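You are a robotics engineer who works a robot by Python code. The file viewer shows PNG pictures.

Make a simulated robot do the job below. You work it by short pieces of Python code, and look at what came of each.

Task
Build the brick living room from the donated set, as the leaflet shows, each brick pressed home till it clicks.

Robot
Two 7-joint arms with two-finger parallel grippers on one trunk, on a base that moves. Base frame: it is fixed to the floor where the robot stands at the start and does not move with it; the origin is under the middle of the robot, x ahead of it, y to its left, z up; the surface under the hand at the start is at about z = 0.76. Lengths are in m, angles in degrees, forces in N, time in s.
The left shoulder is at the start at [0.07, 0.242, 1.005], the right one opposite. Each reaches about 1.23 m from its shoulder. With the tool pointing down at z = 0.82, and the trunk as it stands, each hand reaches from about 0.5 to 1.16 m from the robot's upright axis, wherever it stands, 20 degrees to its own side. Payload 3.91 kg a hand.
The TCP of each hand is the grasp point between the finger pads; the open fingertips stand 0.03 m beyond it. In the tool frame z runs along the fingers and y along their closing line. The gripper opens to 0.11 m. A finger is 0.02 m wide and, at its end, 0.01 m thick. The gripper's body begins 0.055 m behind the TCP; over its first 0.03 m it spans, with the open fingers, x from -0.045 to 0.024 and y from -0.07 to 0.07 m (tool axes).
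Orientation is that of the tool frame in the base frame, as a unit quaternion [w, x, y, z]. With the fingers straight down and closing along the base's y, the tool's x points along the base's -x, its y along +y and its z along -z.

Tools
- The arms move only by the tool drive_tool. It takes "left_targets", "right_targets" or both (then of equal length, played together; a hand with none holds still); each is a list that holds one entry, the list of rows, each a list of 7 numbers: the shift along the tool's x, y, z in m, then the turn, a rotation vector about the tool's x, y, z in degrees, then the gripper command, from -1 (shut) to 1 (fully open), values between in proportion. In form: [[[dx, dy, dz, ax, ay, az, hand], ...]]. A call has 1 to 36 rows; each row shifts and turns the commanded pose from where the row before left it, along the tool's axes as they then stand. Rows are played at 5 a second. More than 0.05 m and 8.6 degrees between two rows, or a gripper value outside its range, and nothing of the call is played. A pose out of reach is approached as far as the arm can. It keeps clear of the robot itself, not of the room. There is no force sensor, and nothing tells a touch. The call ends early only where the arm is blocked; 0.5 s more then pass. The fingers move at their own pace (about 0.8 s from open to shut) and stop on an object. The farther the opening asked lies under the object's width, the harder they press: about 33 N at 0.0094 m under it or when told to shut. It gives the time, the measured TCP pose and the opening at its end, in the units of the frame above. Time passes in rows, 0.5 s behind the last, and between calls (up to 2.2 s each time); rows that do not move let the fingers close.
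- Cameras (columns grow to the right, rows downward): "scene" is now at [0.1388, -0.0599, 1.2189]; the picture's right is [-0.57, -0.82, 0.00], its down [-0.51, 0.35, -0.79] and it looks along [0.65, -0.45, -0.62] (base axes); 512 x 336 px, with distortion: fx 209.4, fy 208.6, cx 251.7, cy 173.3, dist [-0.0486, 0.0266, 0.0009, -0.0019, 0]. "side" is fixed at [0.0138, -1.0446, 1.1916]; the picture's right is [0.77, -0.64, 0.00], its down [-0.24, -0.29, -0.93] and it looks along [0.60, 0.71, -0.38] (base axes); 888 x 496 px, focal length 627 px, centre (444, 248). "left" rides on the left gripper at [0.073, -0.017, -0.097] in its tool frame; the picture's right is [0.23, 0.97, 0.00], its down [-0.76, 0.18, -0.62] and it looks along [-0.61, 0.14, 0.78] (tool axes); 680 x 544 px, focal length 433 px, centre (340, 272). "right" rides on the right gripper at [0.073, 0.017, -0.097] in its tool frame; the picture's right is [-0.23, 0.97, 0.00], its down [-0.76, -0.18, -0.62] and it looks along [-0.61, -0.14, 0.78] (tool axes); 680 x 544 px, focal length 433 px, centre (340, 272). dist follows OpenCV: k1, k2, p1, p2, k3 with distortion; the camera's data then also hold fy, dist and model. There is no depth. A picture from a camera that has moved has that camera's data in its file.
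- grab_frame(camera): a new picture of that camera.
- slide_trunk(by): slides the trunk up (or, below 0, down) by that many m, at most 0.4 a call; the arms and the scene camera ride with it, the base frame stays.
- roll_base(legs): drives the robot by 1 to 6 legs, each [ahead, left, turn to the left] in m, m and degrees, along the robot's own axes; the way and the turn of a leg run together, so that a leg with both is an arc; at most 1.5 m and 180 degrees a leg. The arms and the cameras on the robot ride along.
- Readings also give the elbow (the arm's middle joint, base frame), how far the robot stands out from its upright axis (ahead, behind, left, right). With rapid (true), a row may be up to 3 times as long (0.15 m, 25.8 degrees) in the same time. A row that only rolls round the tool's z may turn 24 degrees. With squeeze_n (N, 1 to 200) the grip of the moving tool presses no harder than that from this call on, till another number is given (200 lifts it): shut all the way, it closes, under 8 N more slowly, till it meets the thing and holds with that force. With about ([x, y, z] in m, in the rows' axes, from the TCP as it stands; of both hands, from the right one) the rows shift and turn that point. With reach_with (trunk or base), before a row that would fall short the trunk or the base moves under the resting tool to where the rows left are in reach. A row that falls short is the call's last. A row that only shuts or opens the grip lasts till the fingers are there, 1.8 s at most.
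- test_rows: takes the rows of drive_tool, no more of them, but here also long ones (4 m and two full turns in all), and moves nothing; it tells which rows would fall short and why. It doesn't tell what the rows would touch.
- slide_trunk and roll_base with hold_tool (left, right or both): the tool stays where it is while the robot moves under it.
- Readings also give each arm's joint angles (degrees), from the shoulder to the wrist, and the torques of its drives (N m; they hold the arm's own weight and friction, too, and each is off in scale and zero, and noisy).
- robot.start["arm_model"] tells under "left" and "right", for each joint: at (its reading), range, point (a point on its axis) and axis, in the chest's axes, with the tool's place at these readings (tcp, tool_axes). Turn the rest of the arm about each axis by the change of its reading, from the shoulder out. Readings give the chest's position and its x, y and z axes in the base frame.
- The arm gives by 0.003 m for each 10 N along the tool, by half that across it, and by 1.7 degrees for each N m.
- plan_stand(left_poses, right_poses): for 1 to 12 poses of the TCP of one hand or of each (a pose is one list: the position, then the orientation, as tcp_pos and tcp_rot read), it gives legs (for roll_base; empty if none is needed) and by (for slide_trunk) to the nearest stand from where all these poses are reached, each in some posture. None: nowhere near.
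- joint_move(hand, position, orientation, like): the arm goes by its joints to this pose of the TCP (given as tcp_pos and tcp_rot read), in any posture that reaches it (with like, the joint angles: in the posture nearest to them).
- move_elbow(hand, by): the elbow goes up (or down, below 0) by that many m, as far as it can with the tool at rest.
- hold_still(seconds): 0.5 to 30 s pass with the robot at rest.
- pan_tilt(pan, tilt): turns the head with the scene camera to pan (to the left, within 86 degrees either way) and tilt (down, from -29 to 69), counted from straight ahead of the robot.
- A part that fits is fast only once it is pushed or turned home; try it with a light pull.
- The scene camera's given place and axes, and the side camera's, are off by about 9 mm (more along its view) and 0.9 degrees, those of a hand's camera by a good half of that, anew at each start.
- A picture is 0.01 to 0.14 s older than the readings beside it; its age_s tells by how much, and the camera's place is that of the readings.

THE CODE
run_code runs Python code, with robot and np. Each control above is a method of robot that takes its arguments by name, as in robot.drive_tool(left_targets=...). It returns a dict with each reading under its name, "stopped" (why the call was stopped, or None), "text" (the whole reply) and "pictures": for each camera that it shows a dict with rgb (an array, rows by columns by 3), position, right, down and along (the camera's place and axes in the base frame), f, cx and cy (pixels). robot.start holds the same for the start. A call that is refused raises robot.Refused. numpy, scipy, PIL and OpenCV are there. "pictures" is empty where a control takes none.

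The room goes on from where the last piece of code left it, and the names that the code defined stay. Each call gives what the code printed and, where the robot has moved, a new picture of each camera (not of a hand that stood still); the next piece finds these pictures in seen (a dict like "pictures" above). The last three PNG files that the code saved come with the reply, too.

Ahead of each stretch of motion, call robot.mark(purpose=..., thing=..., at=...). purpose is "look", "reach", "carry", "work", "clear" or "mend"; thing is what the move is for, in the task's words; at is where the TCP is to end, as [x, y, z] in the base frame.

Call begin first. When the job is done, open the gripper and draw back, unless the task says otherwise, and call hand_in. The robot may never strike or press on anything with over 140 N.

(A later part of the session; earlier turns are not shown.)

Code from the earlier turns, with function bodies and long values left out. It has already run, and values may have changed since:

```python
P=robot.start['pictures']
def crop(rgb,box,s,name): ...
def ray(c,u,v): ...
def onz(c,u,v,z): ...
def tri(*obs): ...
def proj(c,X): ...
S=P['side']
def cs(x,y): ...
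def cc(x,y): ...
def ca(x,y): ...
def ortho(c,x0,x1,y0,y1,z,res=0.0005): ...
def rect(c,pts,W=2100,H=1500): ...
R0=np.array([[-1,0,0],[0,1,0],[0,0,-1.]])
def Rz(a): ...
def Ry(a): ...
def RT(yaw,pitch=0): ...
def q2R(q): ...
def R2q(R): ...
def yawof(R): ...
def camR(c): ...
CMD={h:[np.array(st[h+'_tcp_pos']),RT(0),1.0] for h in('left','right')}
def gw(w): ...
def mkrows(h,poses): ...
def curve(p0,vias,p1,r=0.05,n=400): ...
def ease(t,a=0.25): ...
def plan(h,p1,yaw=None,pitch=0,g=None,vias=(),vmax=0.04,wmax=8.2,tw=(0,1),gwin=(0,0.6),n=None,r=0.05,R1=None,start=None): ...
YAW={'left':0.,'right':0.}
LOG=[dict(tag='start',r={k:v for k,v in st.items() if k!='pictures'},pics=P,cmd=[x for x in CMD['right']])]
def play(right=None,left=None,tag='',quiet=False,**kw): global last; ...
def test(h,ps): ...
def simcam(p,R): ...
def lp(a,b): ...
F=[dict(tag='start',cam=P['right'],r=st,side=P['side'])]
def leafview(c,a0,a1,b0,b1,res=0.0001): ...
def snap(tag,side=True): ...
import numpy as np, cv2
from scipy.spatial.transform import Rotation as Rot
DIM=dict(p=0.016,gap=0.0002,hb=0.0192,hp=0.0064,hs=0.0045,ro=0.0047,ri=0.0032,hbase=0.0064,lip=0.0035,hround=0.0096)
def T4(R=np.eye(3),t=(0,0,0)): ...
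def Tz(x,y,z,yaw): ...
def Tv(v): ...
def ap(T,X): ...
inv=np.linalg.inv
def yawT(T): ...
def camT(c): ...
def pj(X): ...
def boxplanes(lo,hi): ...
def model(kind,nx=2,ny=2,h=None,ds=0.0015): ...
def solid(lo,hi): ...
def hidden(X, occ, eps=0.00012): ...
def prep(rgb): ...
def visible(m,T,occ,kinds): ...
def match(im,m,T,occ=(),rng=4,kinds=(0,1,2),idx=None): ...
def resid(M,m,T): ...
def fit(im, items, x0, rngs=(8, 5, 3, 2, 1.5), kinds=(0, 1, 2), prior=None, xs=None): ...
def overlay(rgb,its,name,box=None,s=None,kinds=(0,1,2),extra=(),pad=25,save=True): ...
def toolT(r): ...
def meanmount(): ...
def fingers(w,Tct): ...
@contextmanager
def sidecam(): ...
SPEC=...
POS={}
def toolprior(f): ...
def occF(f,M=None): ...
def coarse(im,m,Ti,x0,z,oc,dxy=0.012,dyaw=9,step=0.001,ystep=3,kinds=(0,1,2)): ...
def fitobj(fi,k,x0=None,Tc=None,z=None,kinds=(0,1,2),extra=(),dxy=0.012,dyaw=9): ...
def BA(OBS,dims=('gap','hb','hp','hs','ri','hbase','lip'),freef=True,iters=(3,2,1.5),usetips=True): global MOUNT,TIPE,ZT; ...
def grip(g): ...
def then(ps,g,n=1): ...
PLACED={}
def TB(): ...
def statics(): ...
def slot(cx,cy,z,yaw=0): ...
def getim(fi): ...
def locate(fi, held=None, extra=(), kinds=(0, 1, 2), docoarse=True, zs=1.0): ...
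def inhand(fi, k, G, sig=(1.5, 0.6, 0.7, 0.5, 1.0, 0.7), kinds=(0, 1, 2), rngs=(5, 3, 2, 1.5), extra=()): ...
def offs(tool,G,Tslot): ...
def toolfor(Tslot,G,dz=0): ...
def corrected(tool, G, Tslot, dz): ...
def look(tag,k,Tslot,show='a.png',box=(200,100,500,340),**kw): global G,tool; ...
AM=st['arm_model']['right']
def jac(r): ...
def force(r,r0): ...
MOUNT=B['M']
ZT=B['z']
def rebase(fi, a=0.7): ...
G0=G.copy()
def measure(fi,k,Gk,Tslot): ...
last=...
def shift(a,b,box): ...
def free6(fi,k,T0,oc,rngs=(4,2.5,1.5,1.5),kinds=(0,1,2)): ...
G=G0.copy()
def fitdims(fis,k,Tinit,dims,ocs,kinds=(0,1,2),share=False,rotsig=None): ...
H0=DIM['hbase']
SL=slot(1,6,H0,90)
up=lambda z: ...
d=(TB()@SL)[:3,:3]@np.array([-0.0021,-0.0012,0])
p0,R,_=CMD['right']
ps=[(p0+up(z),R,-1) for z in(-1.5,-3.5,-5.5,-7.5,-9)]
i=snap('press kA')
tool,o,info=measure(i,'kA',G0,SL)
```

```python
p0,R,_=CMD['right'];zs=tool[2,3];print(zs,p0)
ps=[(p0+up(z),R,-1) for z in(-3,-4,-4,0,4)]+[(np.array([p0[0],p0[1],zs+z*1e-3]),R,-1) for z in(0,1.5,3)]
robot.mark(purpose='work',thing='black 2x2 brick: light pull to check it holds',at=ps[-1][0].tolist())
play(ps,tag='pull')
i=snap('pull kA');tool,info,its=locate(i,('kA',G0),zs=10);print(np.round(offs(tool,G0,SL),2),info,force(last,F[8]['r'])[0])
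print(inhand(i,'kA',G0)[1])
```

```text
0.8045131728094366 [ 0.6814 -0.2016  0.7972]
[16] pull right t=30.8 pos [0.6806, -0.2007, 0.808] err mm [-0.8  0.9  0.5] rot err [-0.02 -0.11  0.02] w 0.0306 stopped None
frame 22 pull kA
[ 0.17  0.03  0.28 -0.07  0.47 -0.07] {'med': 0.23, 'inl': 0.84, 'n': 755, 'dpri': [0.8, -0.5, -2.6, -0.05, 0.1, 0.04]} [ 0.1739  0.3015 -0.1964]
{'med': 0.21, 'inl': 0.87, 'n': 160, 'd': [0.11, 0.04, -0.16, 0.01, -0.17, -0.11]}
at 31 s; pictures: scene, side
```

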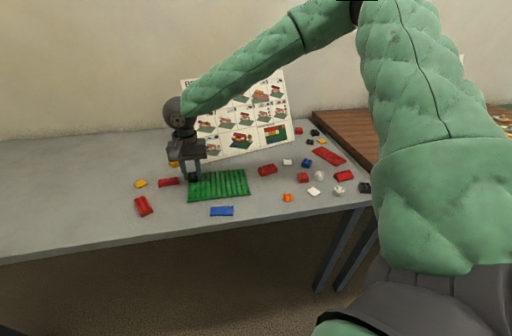

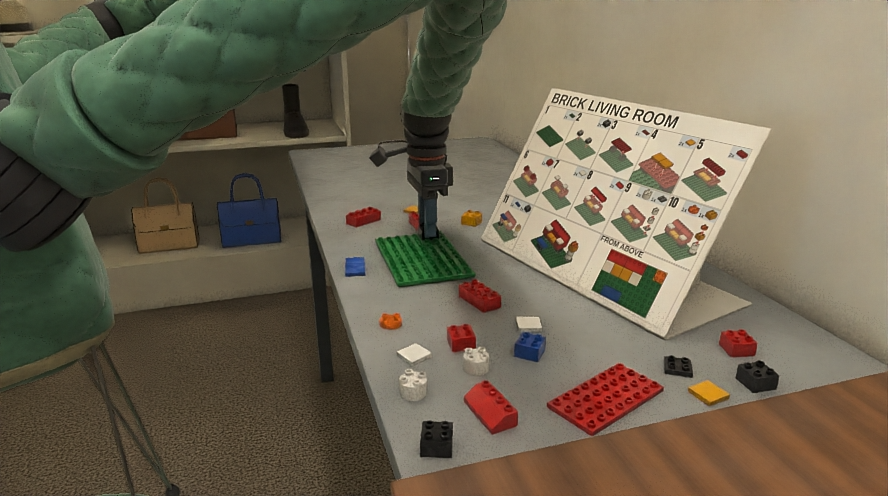

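```python
def plane(c,a,b):
    o,d1=ray(c,*a);_,d2=ray(c,*b);n=np.cross(d1,d2);return n/np.linalg.norm(n),o
n,o=plane(S,(392,479),(888,368))
sc=F[0].get('scene',P['scene'])
for uv in[(400,191),(360,154),(322,116)]:
    o2,d=ray(P['scene'],*uv);print(o2+d*((o-o2)@n)/(d@n))
c0=F[0]['tool']@MOUNT;c0=dict(position=c0[:3,3],right=c0[:3,0],down=c0[:3,1],along=c0[:3,2],f=433.1,cx=339.5,cy=271.5)
for uv in[(31,0),(62,150),(95,300)]:
    o2,d=ray(c0,*uv);print(o2+d*((o-o2)@n)/(d@n))
print('grey edge',onz(c0,92,0,ZT),onz(c0,131,270,ZT))
for k in POS:print(k,POS[k])
crop(seen['scene']['rgb'] if False else P['scene']['rgb'],(280,90,440,220),7,'a.png')
```

```text
[ 0.2593 -0.6858  0.7958]
[ 0.4486 -0.7664  0.798 ]
[ 0.7535 -0.9051  0.8093]
[ 0.3871 -0.7423  0.7991]
[ 0.4764 -0.7815  0.8012]
[ 0.6159 -0.8414  0.8032]
grey edge [ 0.3955 -0.7253  0.7595] [ 0.6178 -0.8225  0.7595]
kA [  0.504   -0.3855 -34.5161]
kB [  0.334   -0.6492 -42.3383]
kC [  0.6946  -0.8068 -26.7546]
plate [ 0.5331 -0.7072 -1.6055]
yL [ 0.7665 -0.0471 16.1182]
yR [  0.6293  -0.7826 -12.8583]
r4L [ 0.651  -0.031   5.9952]
r4R [ 0.588  -0.4394 83.0587]
r2A [  0.4861  -0.5124 -28.1113]
r2B [  0.7505  -0.7556 -35.4729]
wA [  0.5894  -0.5366 -39.3357]
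wB [ 0.4218 -0.4962  1.0061]
sL [ 0.7207 -0.1316 71.9521]
sR [   0.4132   -0.6445 -104.7324]
kp [  0.6504  -0.7263 -55.5542]
oA [  0.4623  -0.5669 -33.1019]
oB [ 0.3719 -0.5598 27.7827]
yb [ 0.8109 -0.179  25.2405]
or [  0.4481  -0.4086 -37.8451]
bt [ 0.5119 -0.2164 57.2683]
blue [  0.5384  -0.5855 -64.8361]
base [   0.6209   -0.2622 -113.9787]
kA7 [  0.5046  -0.3856 -34.4912]
at 31 s; pictures: a.png
```

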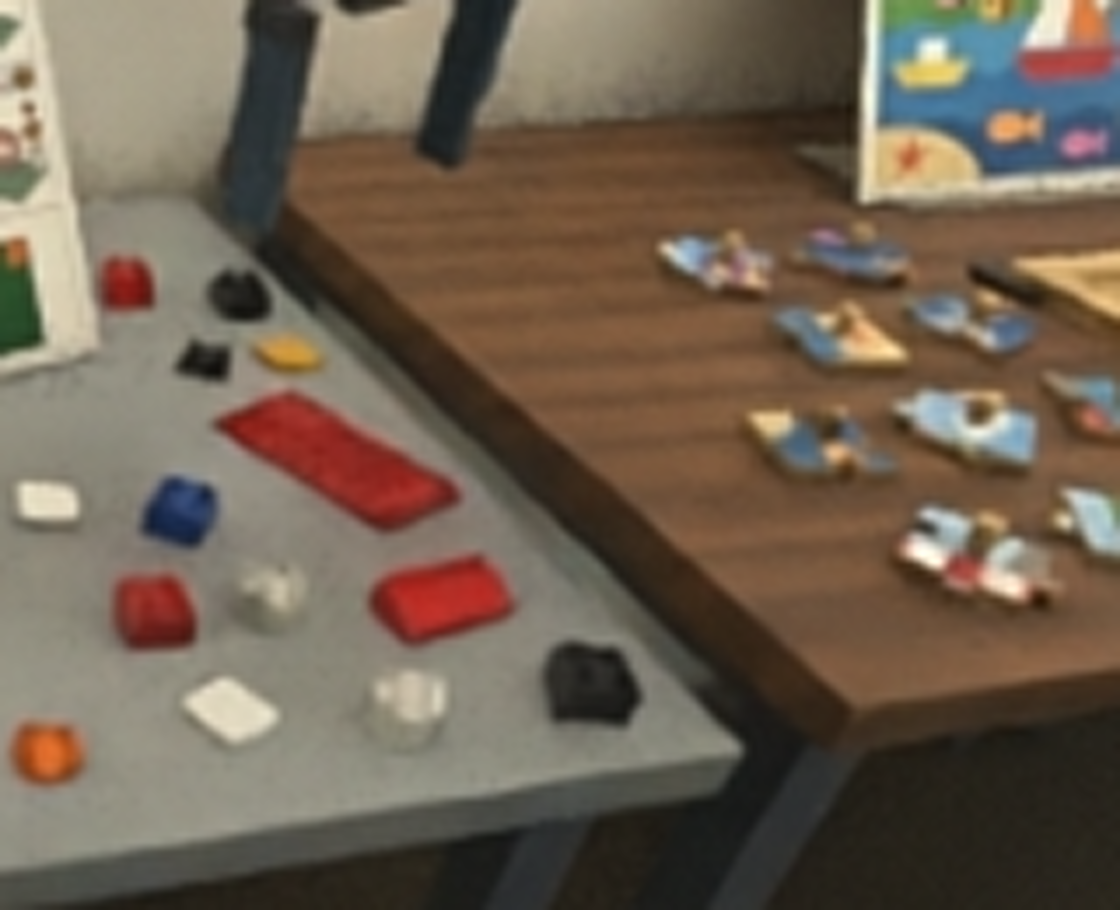

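```python
def release(k,Tslot,zs,w=0.044,rise=0.035,show='a.png',box=None):
    global tool
    p0,R,g0=CMD['right'];pd=np.array([p0[0],p0[1],zs-0.0005])
    robot.mark(purpose='clear',thing=NAME[k],at=(pd+[0,0,rise]).tolist())
    ps=[]
    if p0[2]-pd[2]>0.001:ps+=[((p0+pd)/2,R,g0),(pd,R,g0),(pd,R,g0)]
    else:ps+=[(pd,R,g0)]
    ps+=[(pd,R,gw(w))]+[(pd+[0,0,rise*s],R,gw(w)) for s in(0.12,0.42,0.8,1)]
    play(ps,tag='release '+k);PLACED[k]=Tslot
    i=snap('released '+k);tool,info,its=locate(i);print('  loc',info);rebase(i);print('  base',POS['base'])
    if show:overlay(F[i]['cam']['rgb'],its,show,box=box or (120,0,560,340))
    return i
NAME={'kA':'black 2x2 brick (left sofa leg)','kB':'black 2x2 brick (right sofa leg)','kC':'black 2x2 brick (coffee table leg)','plate':'red 4x8 plate (sofa seat)','yL':'yellow 2x2 tile (cushion)','yR':'yellow 2x2 tile (cushion)','r4L':'red 2x4 brick (sofa back)','r4R':'red 2x4 brick (sofa back)','r2A':'red 2x2 brick (armrest)','r2B':'red 2x2 brick (armrest)','wA':'white 2x2 tile (armrest top)','wB':'white 2x2 tile (armrest top)','sL':'red slope brick (backrest)','sR':'red slope brick (backrest)','kp':'black 2x2 plate (lamp foot)','oA':'white round brick (lamp stem)','oB':'white round brick (lamp stem)','yb':'yellow 2x2 brick (lamp shade)','or':'orange round plate (lamp top)','bt':'blue 2x4 tile (coffee table top)'}
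def reach(k,yaw,w,tipz=0.008,hover=0.026,zs=0.85,vias=(),off=(0,0),show='b.png',dyaw=9,kinds=(0,1,2),tw=(0.05,0.9)):
    x=POS[k];xy=x[:2]+Rz(x[2])[:2,:2]@np.array(off);zg=ZT+0.03+tipz;p0=CMD['right'][0]
    robot.mark(purpose='reach',thing=NAME[k],at=[*map(float,xy),float(zg)])
    ph=np.array([*xy,zg+hover]);zs=max(zs,ph[2]+0.005);u=(xy-p0[:2])/np.linalg.norm(xy-p0[:2])
    v=([(p0[0]+u[0]*0.01,p0[1]+u[1]*0.01,zs)] if p0[2]<zs-0.004 else [])+list(vias)+[(xy[0],xy[1],zs)]
    ps=plan('right',ph,yaw,g=gw(w),vias=v,vmax=0.045,r=0.04,tw=tw)
    t=test('right',ps)
    if t!='every row is in reach':print(t);return None
    play(ps,tag='hover '+k);i=snap('hover '+k)
    x2,info,it=fitobj(i,k,dyaw=dyaw,kinds=kinds);print('  ',k,x2,'moved',np.round((x2-x)*[1e3,1e3,1],1),info)
    if info['inl']>0.55:POS[k]=x2
    if show:overlay(F[i]['cam']['rgb'],[it],show,pad=50)
    return info
rebase(22);release('kA',SL,zs)
reach('kB',-42.3,0.048)
```

```text
[17] release kA right t=33.0 pos [0.6812, -0.2001, 0.8393] err mm [-0.2  1.5  0.3] rot err [-0.02 -0.11  0.02] w 0.0446 stopped None
frame 23 released kA
  loc {'med': 0.27, 'inl': 0.84, 'n': 1157, 'dpri': [-0.9, -0.4, -0.7, -0.03, -0.02, 0.07]}
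  base [   0.6209   -0.2613 -114.0434]
[18] hover kB right t=38.2 pos [0.3322, -0.6462, 0.8233] err mm [-1.8  3.  -0.2] rot err [ 0.17 -0.19 -0.01] w 0.0477 stopped None
frame 24 hover kB
   kB [  0.3352  -0.6438 -42.9936] moved [ 1.2  5.4 -0.7] {'med': 0.14, 'inl': 0.93, 'n': 195}
at 38 s; pictures: scene, right, side, a.png, b.png
```

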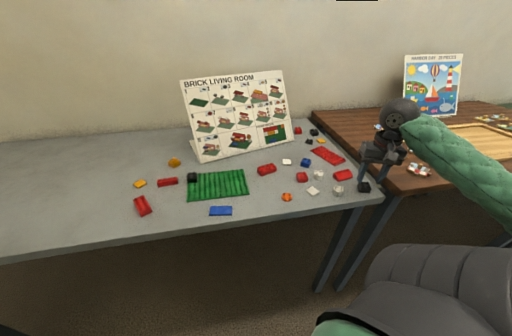

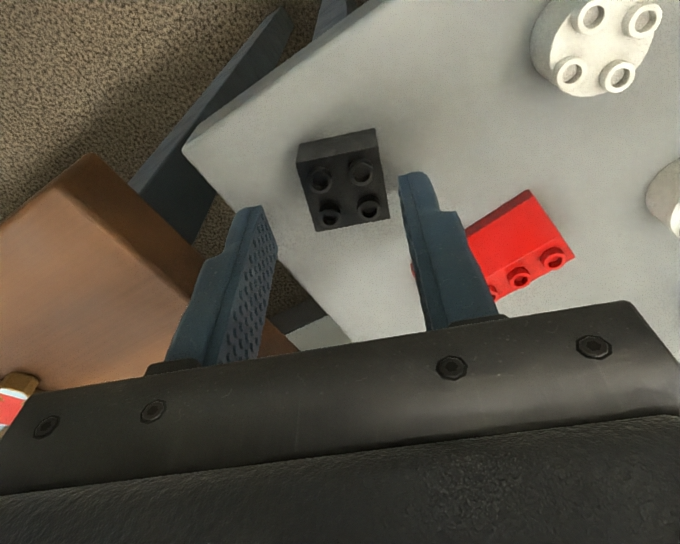

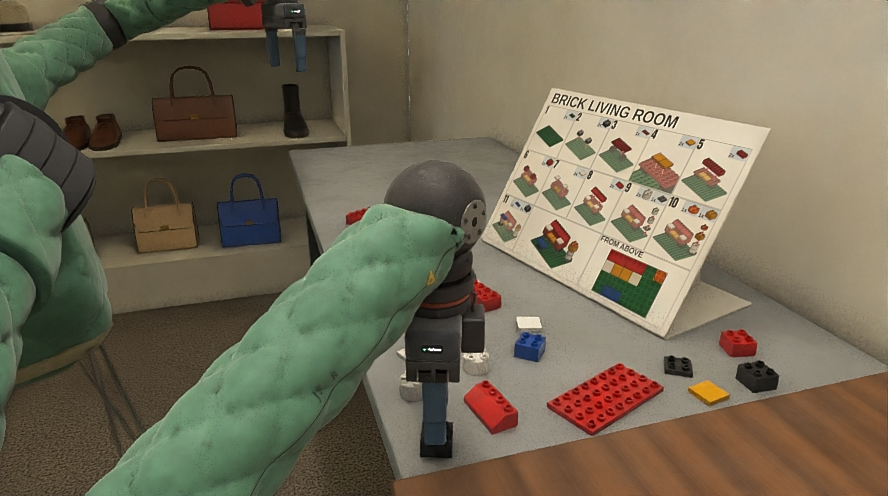

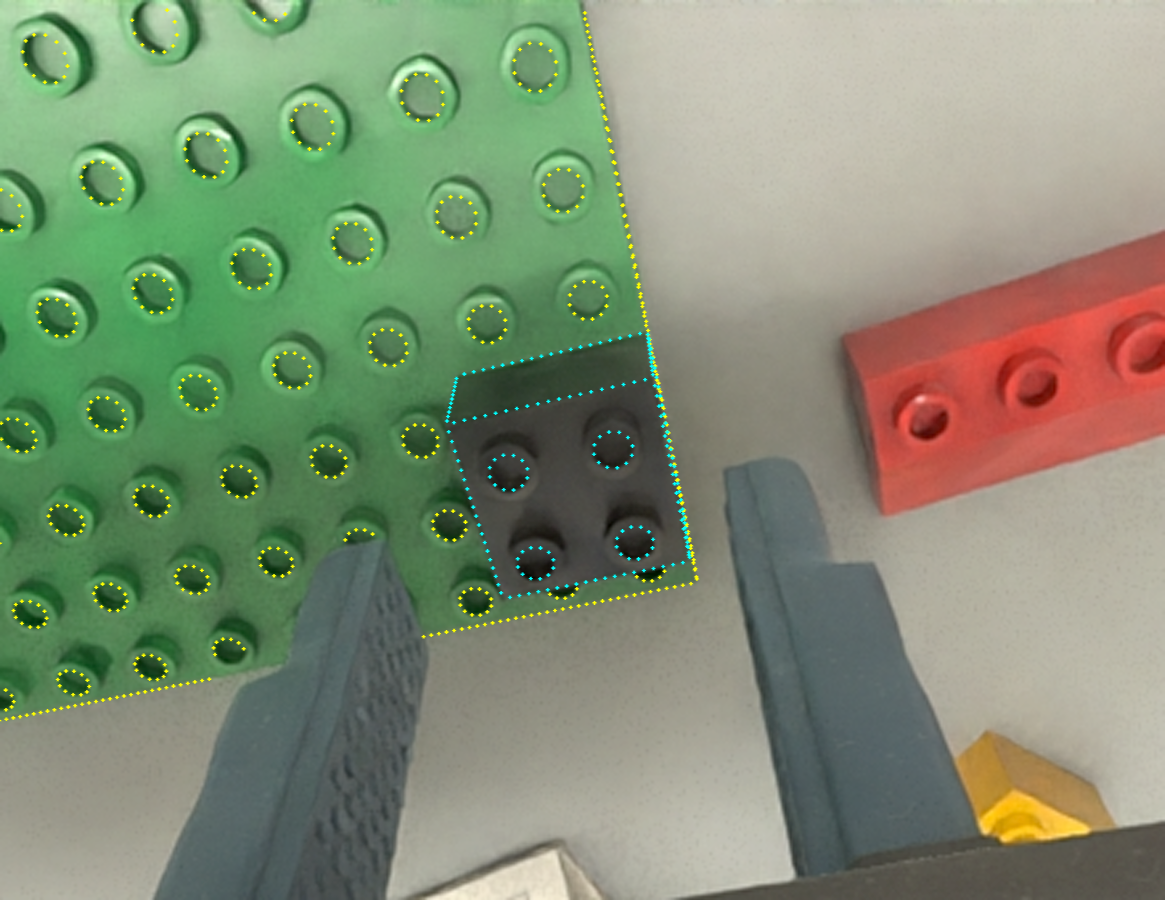

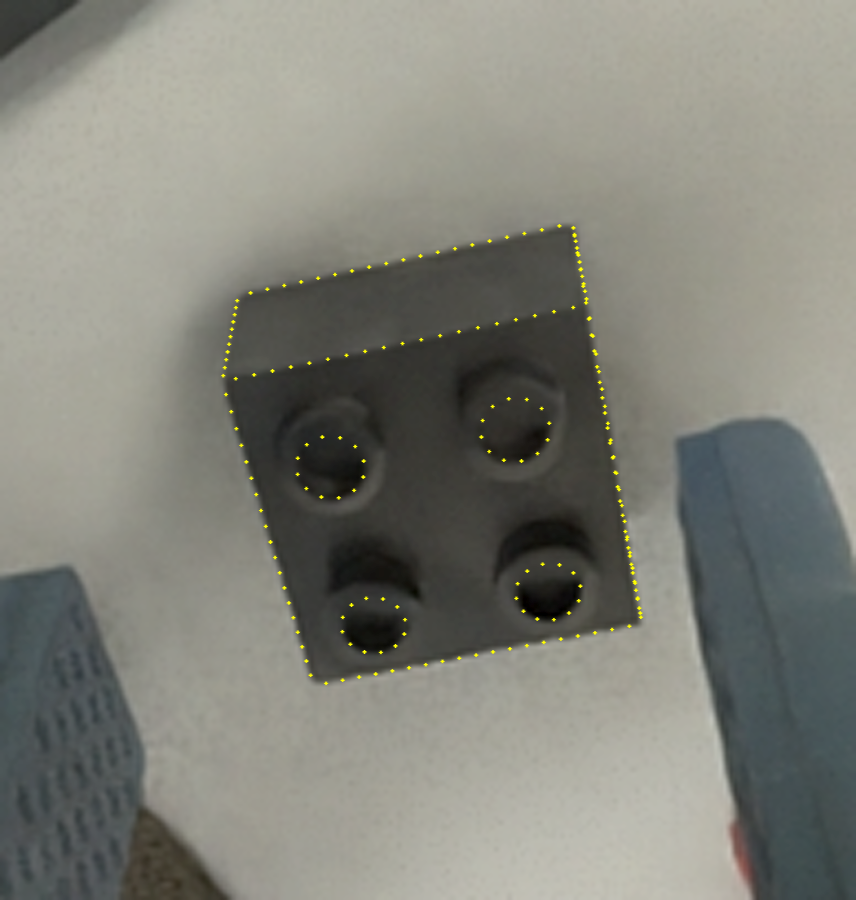

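```python
print(last['text']);print(jac(last)[2])
```

```text
clock: 38.2
left_tcp_pos: [0.6592, 0.2509, 1.0608]
left_tcp_rot: [-0.001, 0.0, 1.0, 0.001]
left_gripper_width: 0.1101
left_joint angles: [107.9, 54.2, -83.3, 113.2, 108.3, -104.9, 62.1]
left_joint torques: [33.43, -0.89, 16.58, -3.08, 0.15, 1.01, 1.25]
left_elbow: [0.3971, 0.6614, 1.112]
right_tcp_pos: [0.3322, -0.6462, 0.8233]
right_tcp_rot: [0.001, 0.361, 0.933, 0.002]
right_gripper_width: 0.0477
right_joint angles: [-49.3, 56.2, 68.3, 133.7, 83.1, -113.9, 55.0]
right_joint torques: [-3.09, 25.02, 14.16, 2.22, 0.03, 0.16, 0.17]
right_elbow: [-0.1261, -0.713, 0.8147]
right joints allow a turn about the tool's z of: [110.0, -220.0]
trunk travel left (down, up): [-0.45, 0.49]
robot x, y, heading: [-0.0015, -0.0033, 0.0]
stands out: [0.72, 0.27, 0.743, 0.797]
chest position: [0.0051, -0.0004, 1.0022]
chest axes: [[1.0, 0.0, -0.005], [0.0001, 1.0, 0.0015], [0.005, -0.0015, 1.0]]
head pan, tilt: [-34.5, 37.6]
[[ 0.0676 -0.152   1.0035]
 [ 0.0676 -0.2386  1.0037]
 [-0.0007 -0.3736  0.945 ]
 [-0.1295 -0.7077  0.8167]
 [ 0.0223 -0.7111  0.8788]
 [ 0.3238 -0.6426  1.0192]
 [ 0.3243 -0.6428  0.9642]]
at 38 s; pictures: none, as the robot has not moved
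```

```python
for L_ in LOG[:8]+LOG[-3:]:print(L_['tag'],L_['r']['right_tcp_pos'],L_['r']['right_joint angles'],L_['r']['right_elbow'])
print(robot.test_rows(right_targets=[mkrows('right',plan('right',(0.64,-0.29,0.85),-24))]))
def fk(q,r=None):
    r=r or last
    q=np.array(q)-AM['at'];Pn=np.array(AM['point'],float);Ax=np.array(AM['axis'],float);tcp=np.array(AM['tcp'],float);ta=np.array(AM['tool_axes'],float)
    for j in range(7):
        Rj=Rot.from_rotvec(Ax[j]/np.linalg.norm(Ax[j])*np.radians(q[j])).as_matrix();o=Pn[j].copy()
        Pn[j+1:]=(Pn[j+1:]-o)@Rj.T+o;Ax[j+1:]=Ax[j+1:]@Rj.T;tcp=Rj@(tcp-o)+o;ta=ta@Rj.T
    o=np.array([0.009,0,1.0]);Pn+=o;tcp+=o
    U,_,V=np.linalg.svd(ta.T)
    return tcp,U@V,Pn,np.r_[np.cross(Ax,tcp-Pn).T,Ax.T]
def track(q,ps):
    q=np.array(q,float);out=[]
    for p,R,_ in ps:
        for it in range(6):
            t,Rt,Pn,J=fk(q);e=np.r_[p-t,Rot.from_matrix(R@Rt.T).as_rotvec()];q+=np.degrees(np.linalg.pinv(J)@e)
        out.append((q.copy(),fk(q)[2][3]))
    return out
sv=CMD['right'];CMD['right']=LOG[-2]['cmd'];yv=YAW['right'];YAW['right']=-24
ps=plan('right',sv[0],-42,vias=[(0.675,-0.21,0.85),(0.334,-0.649,0.85)]);CMD['right']=sv;YAW['right']=yv
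for q,e in track(LOG[-2]['r']['right_joint angles'],ps)[::3]:print(np.round(q),e)
print('back')
for q,e in track(last['right_joint angles'],plan('right',(0.64,-0.29,0.85),-24))[::2]:print(np.round(q),e)
```

```text
start [0.477, -0.5697, 1.0071] [26.4, 117.1, -18.2, 124.8, 115.5, -84.6, 23.3] [-0.0027, -0.731, 1.2317]
leaflet1 [0.7314, -0.3759, 1.0207] [-20.9, 131.5, 23.0, 116.7, 101.9, -49.9, 48.3] [0.2352, -0.6378, 1.3384]
plate [0.5999, -0.2781, 0.9424] [-27.1, 132.7, 31.0, 128.5, 112.7, -62.5, 64.4] [0.2722, -0.6256, 1.3284]
hover kA [0.4964, -0.292, 0.8443] [-30.1, 125.6, 25.7, 140.6, 103.2, -61.0, 50.7] [0.2621, -0.6724, 1.2713]
hover kA [0.4989, -0.3599, 0.8258] [-22.5, 120.9, 13.4, 138.7, 101.0, -61.1, 91.7] [0.2132, -0.7012, 1.2531]
grasp kA [0.5039, -0.3845, 0.7981] [-23.0, 118.5, 10.0, 137.4, 97.3, -60.4, 88.6] [0.206, -0.7146, 1.2338]
over slot [0.6792, -0.2025, 0.8176] [-50.3, 141.3, 40.7, 118.0, 109.1, -58.4, 85.1] [0.424, -0.5626, 1.2651]
seat [0.6788, -0.2011, 0.8087] [-50.9, 141.7, 40.3, 118.0, 108.2, -57.5, 85.7] [0.4292, -0.5597, 1.2611]
pull [0.6806, -0.2007, 0.808] [-51.3, 141.6, 40.6, 117.6, 108.4, -57.8, 85.1] [0.4303, -0.5586, 1.2557]
release kA [0.6812, -0.2001, 0.8393] [-48.9, 141.1, 41.5, 117.5, 111.0, -60.0, 83.7] [0.4156, -0.5635, 1.2711]
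hover kB [0.3322, -0.6462, 0.8233] [-49.3, 56.2, 68.3, 133.7, 83.1, -113.9, 55.0] [-0.1261, -0.713, 0.8147]
{'stopped': None, 'text': 'every row is in reach', 'every row is in reach': '', 'pictures': {}}
[-50. 141.  41. 117. 112. -60.  83.] [ 0.4183 -0.5603  1.2665]
[-45. 135.  38. 121. 110. -62.  84.] [ 0.3731 -0.6039  1.2652]
[-36. 122.  30. 129. 105. -67.  83.] [ 0.2715 -0.6881  1.2291]
[-18. 101.  17. 134.  97. -83.  80.] [ 0.1383 -0.7673  1.0993]
[ -13.   65.   33.  136.   85. -120.   71.] [ 0.0543 -0.7372  0.791 ]
[ -22.   54.   52.  134.   80. -130.   57.] [-0.0151 -0.694   0.7219]
[ -26.   49.   57.  133.   75. -131.   50.] [-0.051  -0.6698  0.698 ]
back
[ -49.   57.   67.  133.   83. -113.   55.] [-0.1195 -0.7115  0.8194]
[ -48.   61.   64.  134.   84. -111.   58.] [-0.0909 -0.7281  0.8364]
[ -47.   70.   58.  135.   87. -106.   66.] [-0.028  -0.7572  0.8816]
[-46.  82.  51. 135.  90. -98.  73.] [ 0.0516 -0.7776  0.9521]
[-47.  95.  48. 133.  94. -89.  78.] [ 0.1407 -0.7747  1.0366]
[-50. 107.  48. 129.  97. -81.  81.] [ 0.2301 -0.7456  1.1085]
[-53. 118.  50. 125. 101. -76.  82.] [ 0.3059 -0.7031  1.153 ]
[-55. 123.  52. 122. 102. -74.  81.] [ 0.3422 -0.6774  1.1687]
at 38 s; pictures: scene, side
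```

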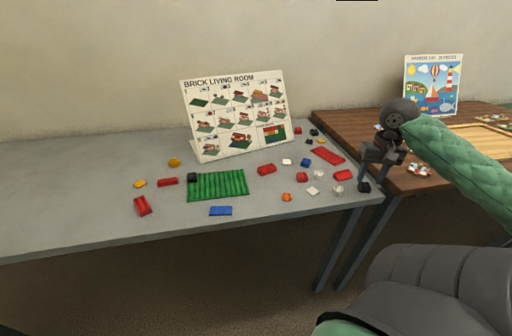

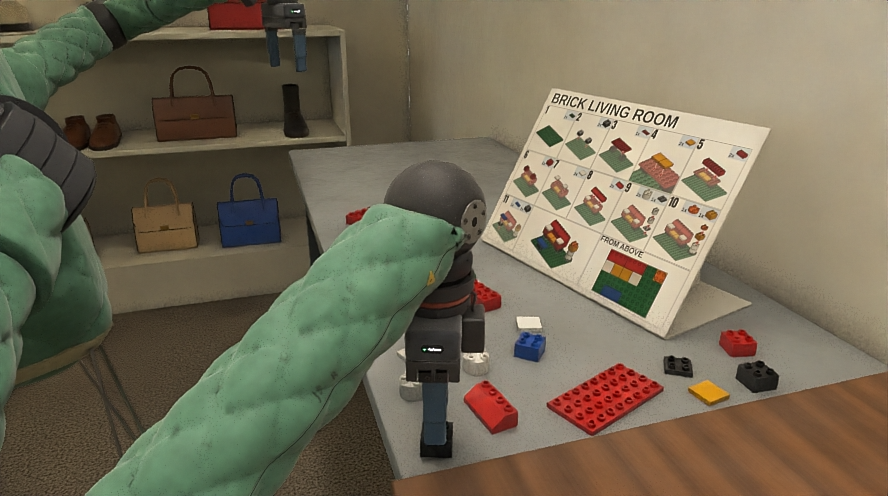

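```python
LIM=np.array(AM['range'])
def track(q,ps):
    q=np.array(q,float);out=[]
    for p,R,_ in ps:
        for it in range(6):
            t,Rt,Pn,J=fk(q);e=np.r_[p-t,Rot.from_matrix(R@Rt.T).as_rotvec()];dq=np.degrees(np.linalg.pinv(J)@e)
            bad=(q+dq<LIM[:,0]+1)|(q+dq>LIM[:,1]-1)
            if bad.any():J=J.copy();J[:,bad]=0;dq=np.degrees(np.linalg.pinv(J,1e-3)@e)
            q+=np.clip(dq,-15,15)
        out.append((q.copy(),fk(q)[2]))
    return out
def armcheck(ps):
    worst=1
    for q,Pn in track(last['right_joint angles'],ps):
        for a,b in((Pn[1],Pn[3]),(Pn[3],Pn[5])):
            for s in np.linspace(0,1,8):
                X=a+s*(b-a);dh=max(0,0.51-(X[0]*0.917-X[1]*0.40));worst=min(worst,np.hypot(dh,max(0,X[2]-0.80)))
    return worst,q,Pn[3]
def go(ps,tag):
    t=test('right',ps);w,q,e=armcheck(ps)
    if t!='every row is in reach' or w<0.13:raise RuntimeError(f'{t}; arm clearance {w:.3f} {q} {e}')
    r=play(ps,tag=tag);print('   elbow',r['right_elbow'],'pred',np.round(e,2),'q',r['right_joint angles'])
    if r['stopped']:raise RuntimeError(r['stopped'])
def near(y,ref,per=90): return y+per*np.round((ref-y)/per)
def grasp(k,tipz=0.008,off=(0,0),per=90,show='a.png',kinds=(0,1,2),close=True,**kw):
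    global G
    x=POS[k];f=F[-1];e=(f.get('tool',toolprior(f)))[:3,3]-CMD['right'][0];e*=[0.6,0.6,0.6]
    xy=x[:2]+Rz(x[2])[:2,:2]@np.array(off);p=np.array([*xy,ZT+0.03+tipz])-e;y=near(x[2],YAW['right'],per)
    robot.mark(purpose='reach',thing=NAME[k],at=p.tolist())
    ps=plan('right',p,y,vias=[p+[0,0,0.016]],vmax=0.012,tw=(0,0.6),r=0.01)
    play(then(ps,-1) if close else ps,tag='grasp '+k,**kw)
    if close:return held(k,show,kinds)
def held(k,show='a.png',kinds=(0,1,2)):
    global G
    i=snap('grasp '+k);x,info,it=fitobj(i,k,dxy=0.005,dyaw=3,kinds=kinds);G=MOUNT@it[1];print('  on table',x,np.round(G[:3,3]*1e3,2),info)
    G,info,it=inhand(i,k,G,sig=(1.5,0.6,0.5,0.3,0.4,0.7),kinds=kinds);print('  inhand',np.round(G[:3,3]*1e3,2),'rot',np.round(Rot.from_matrix(G[:3,:3]@R0.T@Rz(-near(yawT(T4(R0)@G),0)+0)).as_rotvec(degrees=True),2) if False else round(yawT(T4(R0)@G),2),info)
    if show:overlay(F[i]['cam']['rgb'],[it],show,pad=40)
    return info
def slotfor(cx,cy,z,toolyaw,per=90,yaw0=0):
    # slot turned so that the hand stands nearest to toolyaw
    best=min(np.arange(yaw0,yaw0+360,per),key=lambda a:abs((yawof((TB()@slot(cx,cy,z,a)@inv(G))[:3,:3])-toolyaw+180)%360-180))
    return slot(cx,cy,z,best)
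def see(tag,k,SLk,show=None,box=(160,60,540,340),refit=False,kinds=(0,1,2),zs=1.0):
    global tool,G,OFF
    i=snap(tag,side=False);Gi,inf,it=inhand(i,k,G,sig=(1.0,0.5,0.3,0.4,0.6,0.6),kinds=kinds)
    if refit or np.abs(inf['d'][:3]).max()>0.45 or np.abs(inf['d'][3:]).max()>0.7:G=Gi;print('  G updated',np.round(G[:3,3]*1e3,2))
    tool,info,its=locate(i,(k,G),zs=zs);OFF=offs(tool,G,SLk)
    E=inv(TB()@slot(0,0,0))@tool@G@inv(SLk)@slot(0,0,0)
    print(f"  {tag}: offset",np.round(OFF,2),'| hand',inf['d'],inf['inl'],'| loc',info['inl'],info['n'],info['dpri'],'| tool-cmd',np.round((tool[:3,3]-CMD['right'][0])*1e3,1),'F',np.round(force(last,REF)[0],1) if REF else '')
    if show:overlay(F[i]['cam']['rgb'],[it]+its,show,box=box)
    return OFF
REF=None
def carry(k,SLk,zs=0.85,dz=0.010,side=(0,0),vias=(),show='b.png',kinds=(0,1,2),tw=(0.05,0.85),toolyaw=None):
    global REF
    p,y=toolfor(SLk,G,dz)
    if toolyaw is not None:y=near(y,toolyaw,360)
    p=p+TB()[:3,:3]@np.array([*side,0]);p0=CMD['right'][0];zs=max(zs,p[2]+0.015)
    robot.mark(purpose='carry',thing=NAME[k],at=(p-[0,0,dz]).tolist())
    ps=plan('right',p,y,vias=[(p0[0],p0[1],zs)]+list(vias)+[(p[0],p[1],zs)],vmax=0.042,r=0.04,tw=tw)
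    go(ps+[ps[-1]],'carry '+k);REF=last
    o=see('over slot',k,SLk,show,refit=True,kinds=kinds);rebase(len(F)-1,0.3);globals()['tool']=F[-1]['tool'];return o
grasp('kB');SL=slotfor(7,6,H0,-24);carry('kB',SL)
```

```text
[19] grasp kB right t=40.1 pos [0.3349, -0.6426, 0.7994] err mm [-1.1  2.4  2.1] rot err [ 0.34  0.24 -0.08] w 0.03 stopped None
frame 25 grasp kB
  on table [  0.337   -0.6448 -43.1321] [-1.98 -0.07 38.53] {'med': 0.24, 'inl': 0.87, 'n': 153}
  inhand [-1.72 -0.01 38.23] rot -0.05 {'med': 0.18, 'inl': 0.88, 'n': 152, 'd': [0.26, 0.06, -0.31, -0.01, 0.27, -0.02]}
[20] carry kB right t=44.5 pos [0.641, -0.2888, 0.8144] err mm [-1.  -0.5  0.5] rot err [ 0.02  0.11 -0.25] w 0.03 stopped None
   elbow [0.3566, -0.6619, 1.1984] pred [ 0.36 -0.68  1.14] q [-51.7, 126.6, 43.6, 122.7, 101.5, -66.9, 82.2]
frame 26 over slot
  G updated [-1.77 -0.02 38.17]
  over slot: offset [ 0.27 -0.85 10.62 -0.18 -0.09 -0.14] | hand [-0.05, -0.01, -0.06, -0.01, -0.14, -0.09] 0.82 | loc 0.83 984 [0.7, 0.1, -0.1, -0.1, 0.03, -0.07] | tool-cmd [-0.1 -0.8  0.6] F [0. 0. 0.]
at 44 s; pictures: scene, right, side, a.png, b.png
```

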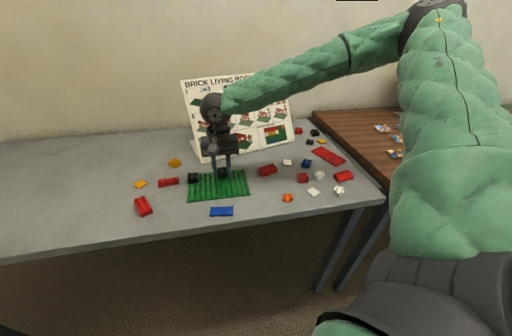

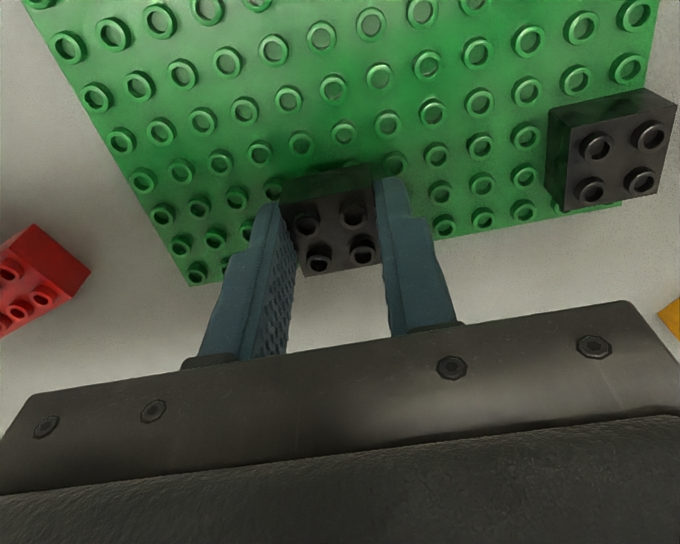

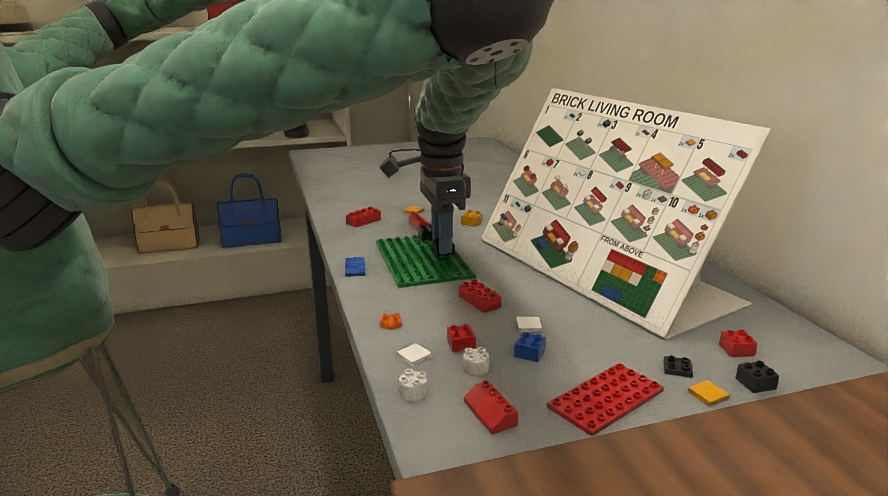

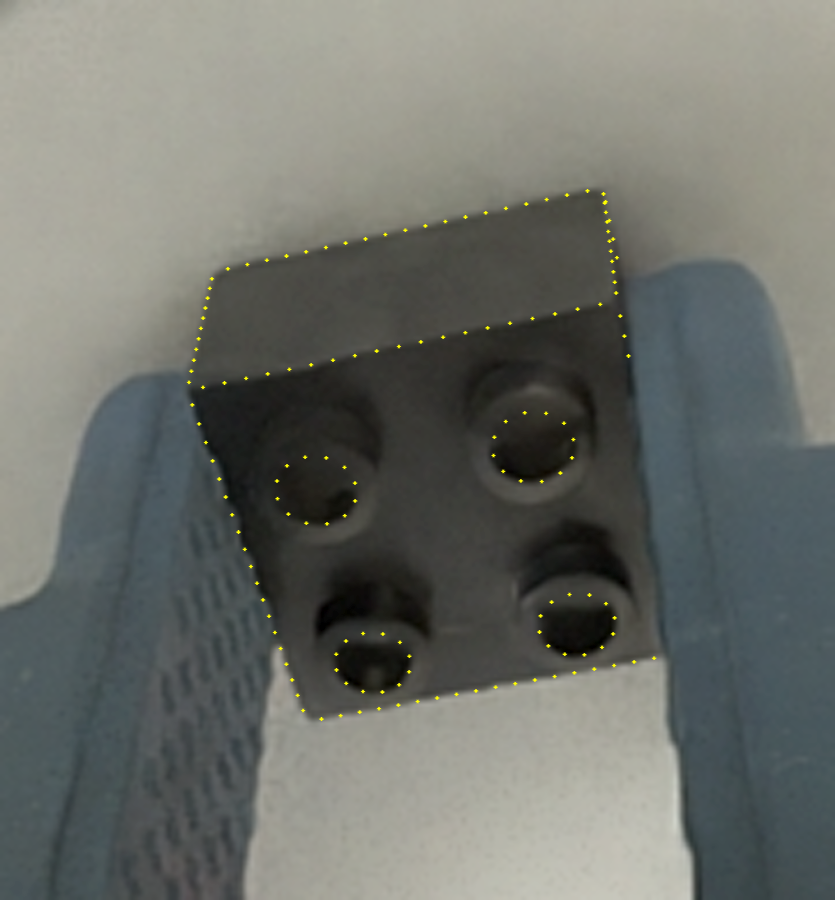

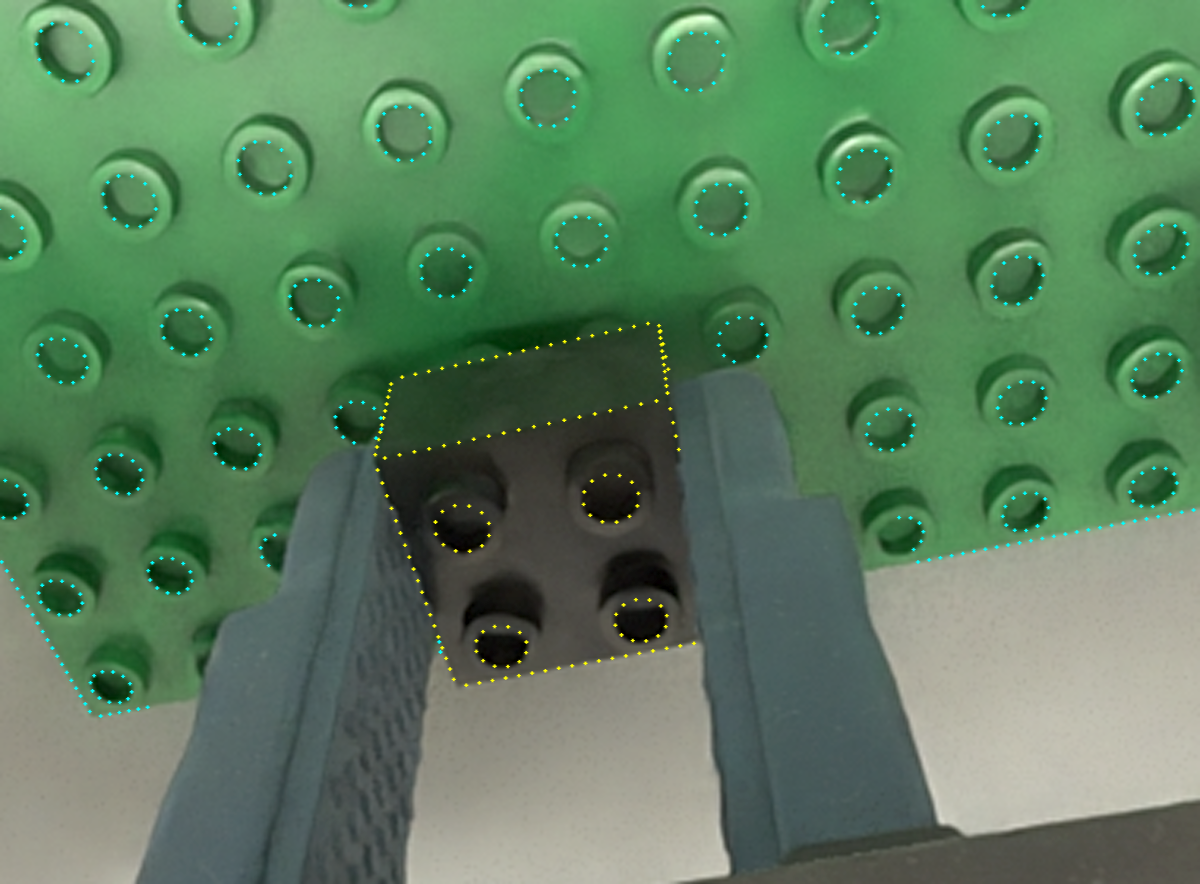

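```python
def touch(k,SLk,z=3.0,bias=(0,0),kinds=(0,1,2),show=None):
    p,y=corrected(tool,G,SLk,z*1e-3);p=p+(TB()@SLk)[:3,:3]@np.array([*bias,0])*1e-3;p0=CMD['right'][0];y0=YAW['right'];h=p0[2]-p[2]
    robot.mark(purpose='carry',thing=NAME[k],at=p.tolist())
    ps=[(np.r_[p0[:2]+(p[:2]-p0[:2])*a,p0[2]-h*b],RT(y0+(y-y0)*a),CMD['right'][2]) for a,b in((0.6,0.15),(1,0.4),(1,0.62),(1,0.8),(1,0.92),(1,1))]
    play(ps,tag='touch '+k,quiet=True);return see('touch',k,SLk,show,kinds=kinds)
def slide(k,SLk,over=0.8,dz=0,kinds=(0,1,2),show=None,dyaw=0):
    o=OFF[:2];d=-o*(1+over/np.linalg.norm(o));d=(TB()@SLk)[:3,:3]@np.array([*d,0])*1e-3;p0,R,g=CMD['right'];y0=YAW['right']
    robot.mark(purpose='work',thing='settle '+NAME[k]+' onto the studs',at=(p0+d).tolist())
    play([(p0+d*s+up(dz*min(1,2*s)),RT(y0+dyaw*s),g) for s in(0.25,0.5,0.75,1,1)],tag='slide '+k,quiet=True);return see('slide',k,SLk,show,kinds=kinds)
def press(k,SLk,depth=9,kinds=(0,1,2),show=None):
    # command the seat height minus depth (mm); about 2.5 N per mm
    p0,R,g=CMD['right'];zt=tool[2,3]-OFF[2]*1e-3-0.0005-depth*1e-3;h=p0[2]-zt;n=max(2,int(np.ceil(h/0.003)))
    robot.mark(purpose='work',thing='press '+NAME[k]+' home',at=[p0[0],p0[1],tool[2,3]-OFF[2]*1e-3])
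    play([(p0-[0,0,h*s],R,g) for s in np.arange(1,n+1)/n],tag='press '+k,quiet=True);return see('press',k,SLk,show,kinds=kinds)
def pull(k,SLk,lift=3.0,kinds=(0,1,2),show=None):
    global ZS
    p0,R,g=CMD['right'];ZS=tool[2,3];o0=OFF.copy();zt=ZS+lift*1e-3-0.0003;h=zt-p0[2];n=max(3,int(np.ceil(h/0.0035)))
    robot.mark(purpose='work',thing='light pull on '+NAME[k],at=[p0[0],p0[1],zt])
    play([(p0+[0,0,h*s],R,g) for s in list(np.arange(1,n+1)/n)+[1]],tag='pull '+k,quiet=True);o=see('pull',k,SLk,show,kinds=kinds,zs=10)
    rise=(toolprior(F[-1])[2,3]-ZS)*1e3;ok=abs(o[2]-o0[2])<0.6 and rise>1.5
    print('  hand rose',round(rise,1),'brick left its seat by',round(o[2]-o0[2],2),'HOLDS' if ok else 'CHECK');return ok
touch('kB',SL)
```

```text
frame 27 touch
  touch: offset [ 0.23 -0.04  3.34 -0.21 -0.1  -0.05] | hand [0.01, -0.01, -0.03, 0.04, 0.13, 0.01] 0.81 | loc 0.83 964 [0.3, -1.1, -0.4, -0.09, 0.01, -0.05] | tool-cmd [-0.1 -1.   0.9] F [ 0.9  1.1 -3.7]
at 46 s; pictures: scene, right, side
```

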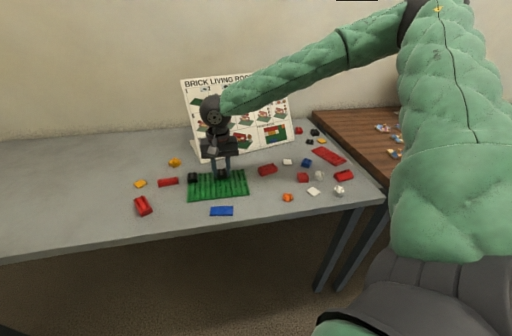

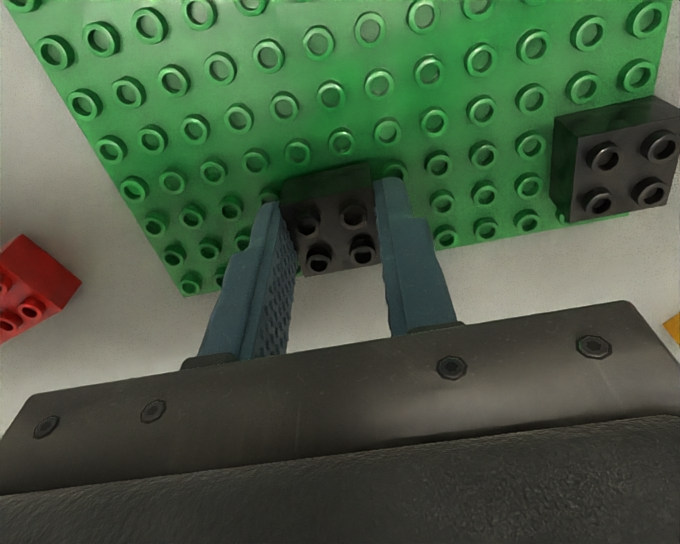

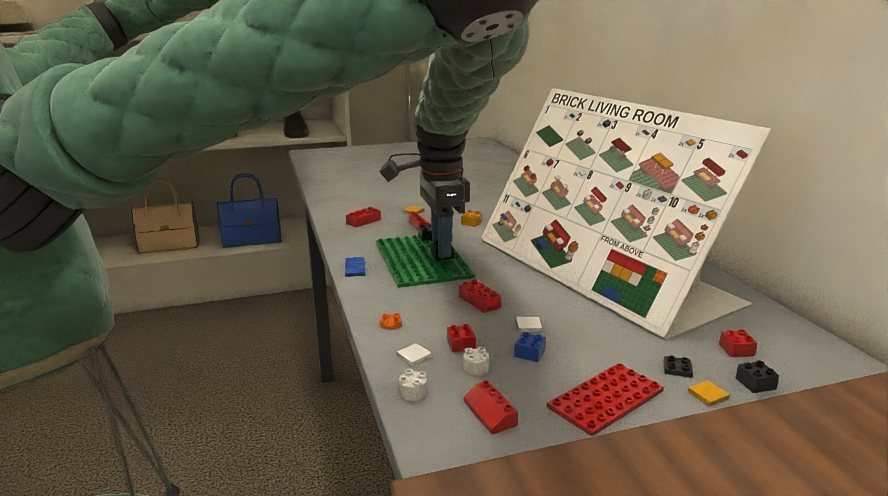

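```python
o=press('kB',SL,10)
if o[2]<0.6: ok=pull('kB',SL)
```

```text
frame 28 press
  press: offset [ 0.24  0.02 -0.1  -0.15 -0.23 -0.03] | hand [0.06, 0.0, -0.11, 0.01, 0.18, 0.04] 0.8 | loc 0.8 955 [-0.1, -1.5, 2.0, -0.15, -0.04, -0.05] | tool-cmd [-0.2 -0.9 10.4] F [  1.6   3.2 -27. ]
frame 29 pull
  pull: offset [ 0.25 -0.01 -0.17 -0.09 -0.13 -0.03] | hand [0.1, 0.06, -0.12, -0.02, 0.14, 0.02] 0.8 | loc 0.81 955 [0.6, -1.9, -2.9, -0.02, -0.01, -0.02] | tool-cmd [-0.1 -1.  -2.8] F [-0.6 -0.1  0.5]
  hand rose 2.8 brick left its seat by -0.07 HOLDS
at 49 s; pictures: scene, side
```

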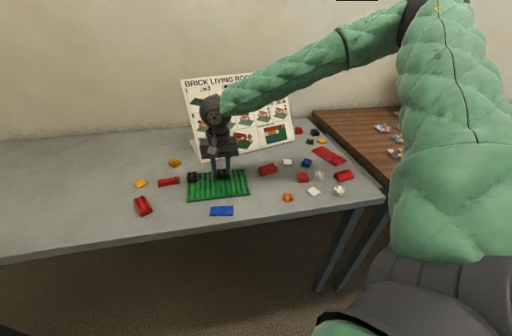

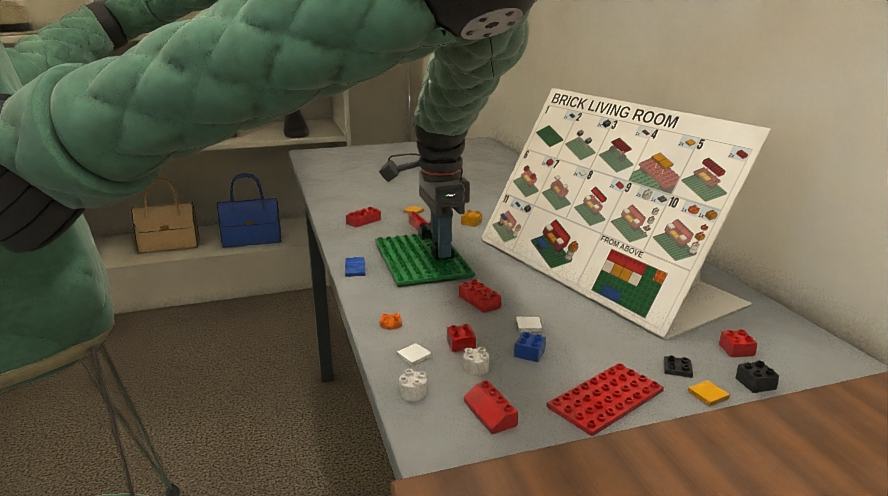

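```python
def reach(k,yaw,w,tipz=0.008,hover=0.026,zs=0.85,vias=(),off=(0,0),show='b.png',dyaw=9,kinds=(0,1,2),tw=(0.05,0.9),dxy=0.012):
    x=POS[k];xy=x[:2]+Rz(x[2])[:2,:2]@np.array(off);zg=ZT+0.03+tipz;p0=CMD['right'][0]
    robot.mark(purpose='reach',thing=NAME[k],at=[*map(float,xy),float(zg)])
    ph=np.array([*xy,zg+hover]);zs=max(zs,ph[2]+0.005);u=(xy-p0[:2])/np.linalg.norm(xy-p0[:2])
    v=([(p0[0]+u[0]*0.01,p0[1]+u[1]*0.01,zs)] if p0[2]<zs-0.004 else [])+list(vias)+[(xy[0],xy[1],zs)]
    go(plan('right',ph,yaw,g=gw(w),vias=v,vmax=0.045,r=0.04,tw=tw),'hover '+k)
    return sight(k,show,dyaw,kinds,dxy)
def sight(k,show='b.png',dyaw=9,kinds=(0,1,2),dxy=0.012):
    x=POS[k];i=snap('hover '+k)
    x2,info,it=fitobj(i,k,dyaw=dyaw,kinds=kinds,dxy=dxy);print('  ',k,x2,'moved',np.round((x2-x)*[1e3,1e3,1],1),info)
    if info['inl']>0.55:POS[k]=x2
    if show:overlay(F[i]['cam']['rgb'],[it],show,pad=50)
    return info
rebase(len(F)-1);release('kB',SL,ZS)
reach('plate',-1.6,0.084,tipz=0.001,hover=0.028,dxy=0.006,dyaw=3)
```

```text
[24] release kB right t=51.3 pos [0.6408, -0.2869, 0.8389] err mm [-1.3  0.5  0.7] rot err [ 0.02  0.11 -0.39] w 0.0447 stopped None
frame 30 released kB
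  loc {'med': 0.28, 'inl': 0.85, 'n': 1219, 'dpri': [-0.2, 0.5, -1.2, -0.04, -0.03, -0.06]}
  base [   0.6202   -0.2603 -114.1592]
Traceback (most recent call last):
  File "code43", line 16, in <module>
    reach('plate',-1.6,0.084,tipz=0.001,hover=0.028,dxy=0.006,dyaw=3)
    ~~~~~^^^^^^^^^^^^^^^^^^^^^^^^^^^^^^^^^^^^^^^^^^^^^^^^^^^^^^^^^^^^
  File "code43", line 7, in reach
    go(plan('right',ph,yaw,g=gw(w),vias=v,vmax=0.045,r=0.04,tw=tw),'hover '+k)
    ~~^^^^^^^^^^^^^^^^^^^^^^^^^^^^^^^^^^^^^^^^^^^^^^^^^^^^^^^^^^^^^^^^^^^^^^^^
  File "code40", line 22, in go
    if t!='every row is in reach' or w<0.13:raise RuntimeError(f'{t}; arm clearance {w:.3f} {q} {e}')
                                            ^^^^^^^^^^^^^^^^^^^^^^^^^^^^^^^^^^^^^^^^^^^^^^^^^^^^^^^^^
RuntimeError: every row is in reach; arm clearance 0.129 [ -25.4518   75.5918   36.6297  110.0293   81.4177 -104.4346   13.1147] [ 0.0506 -0.768   0.8894]
at 51 s; pictures: scene, right, side, a.png
```

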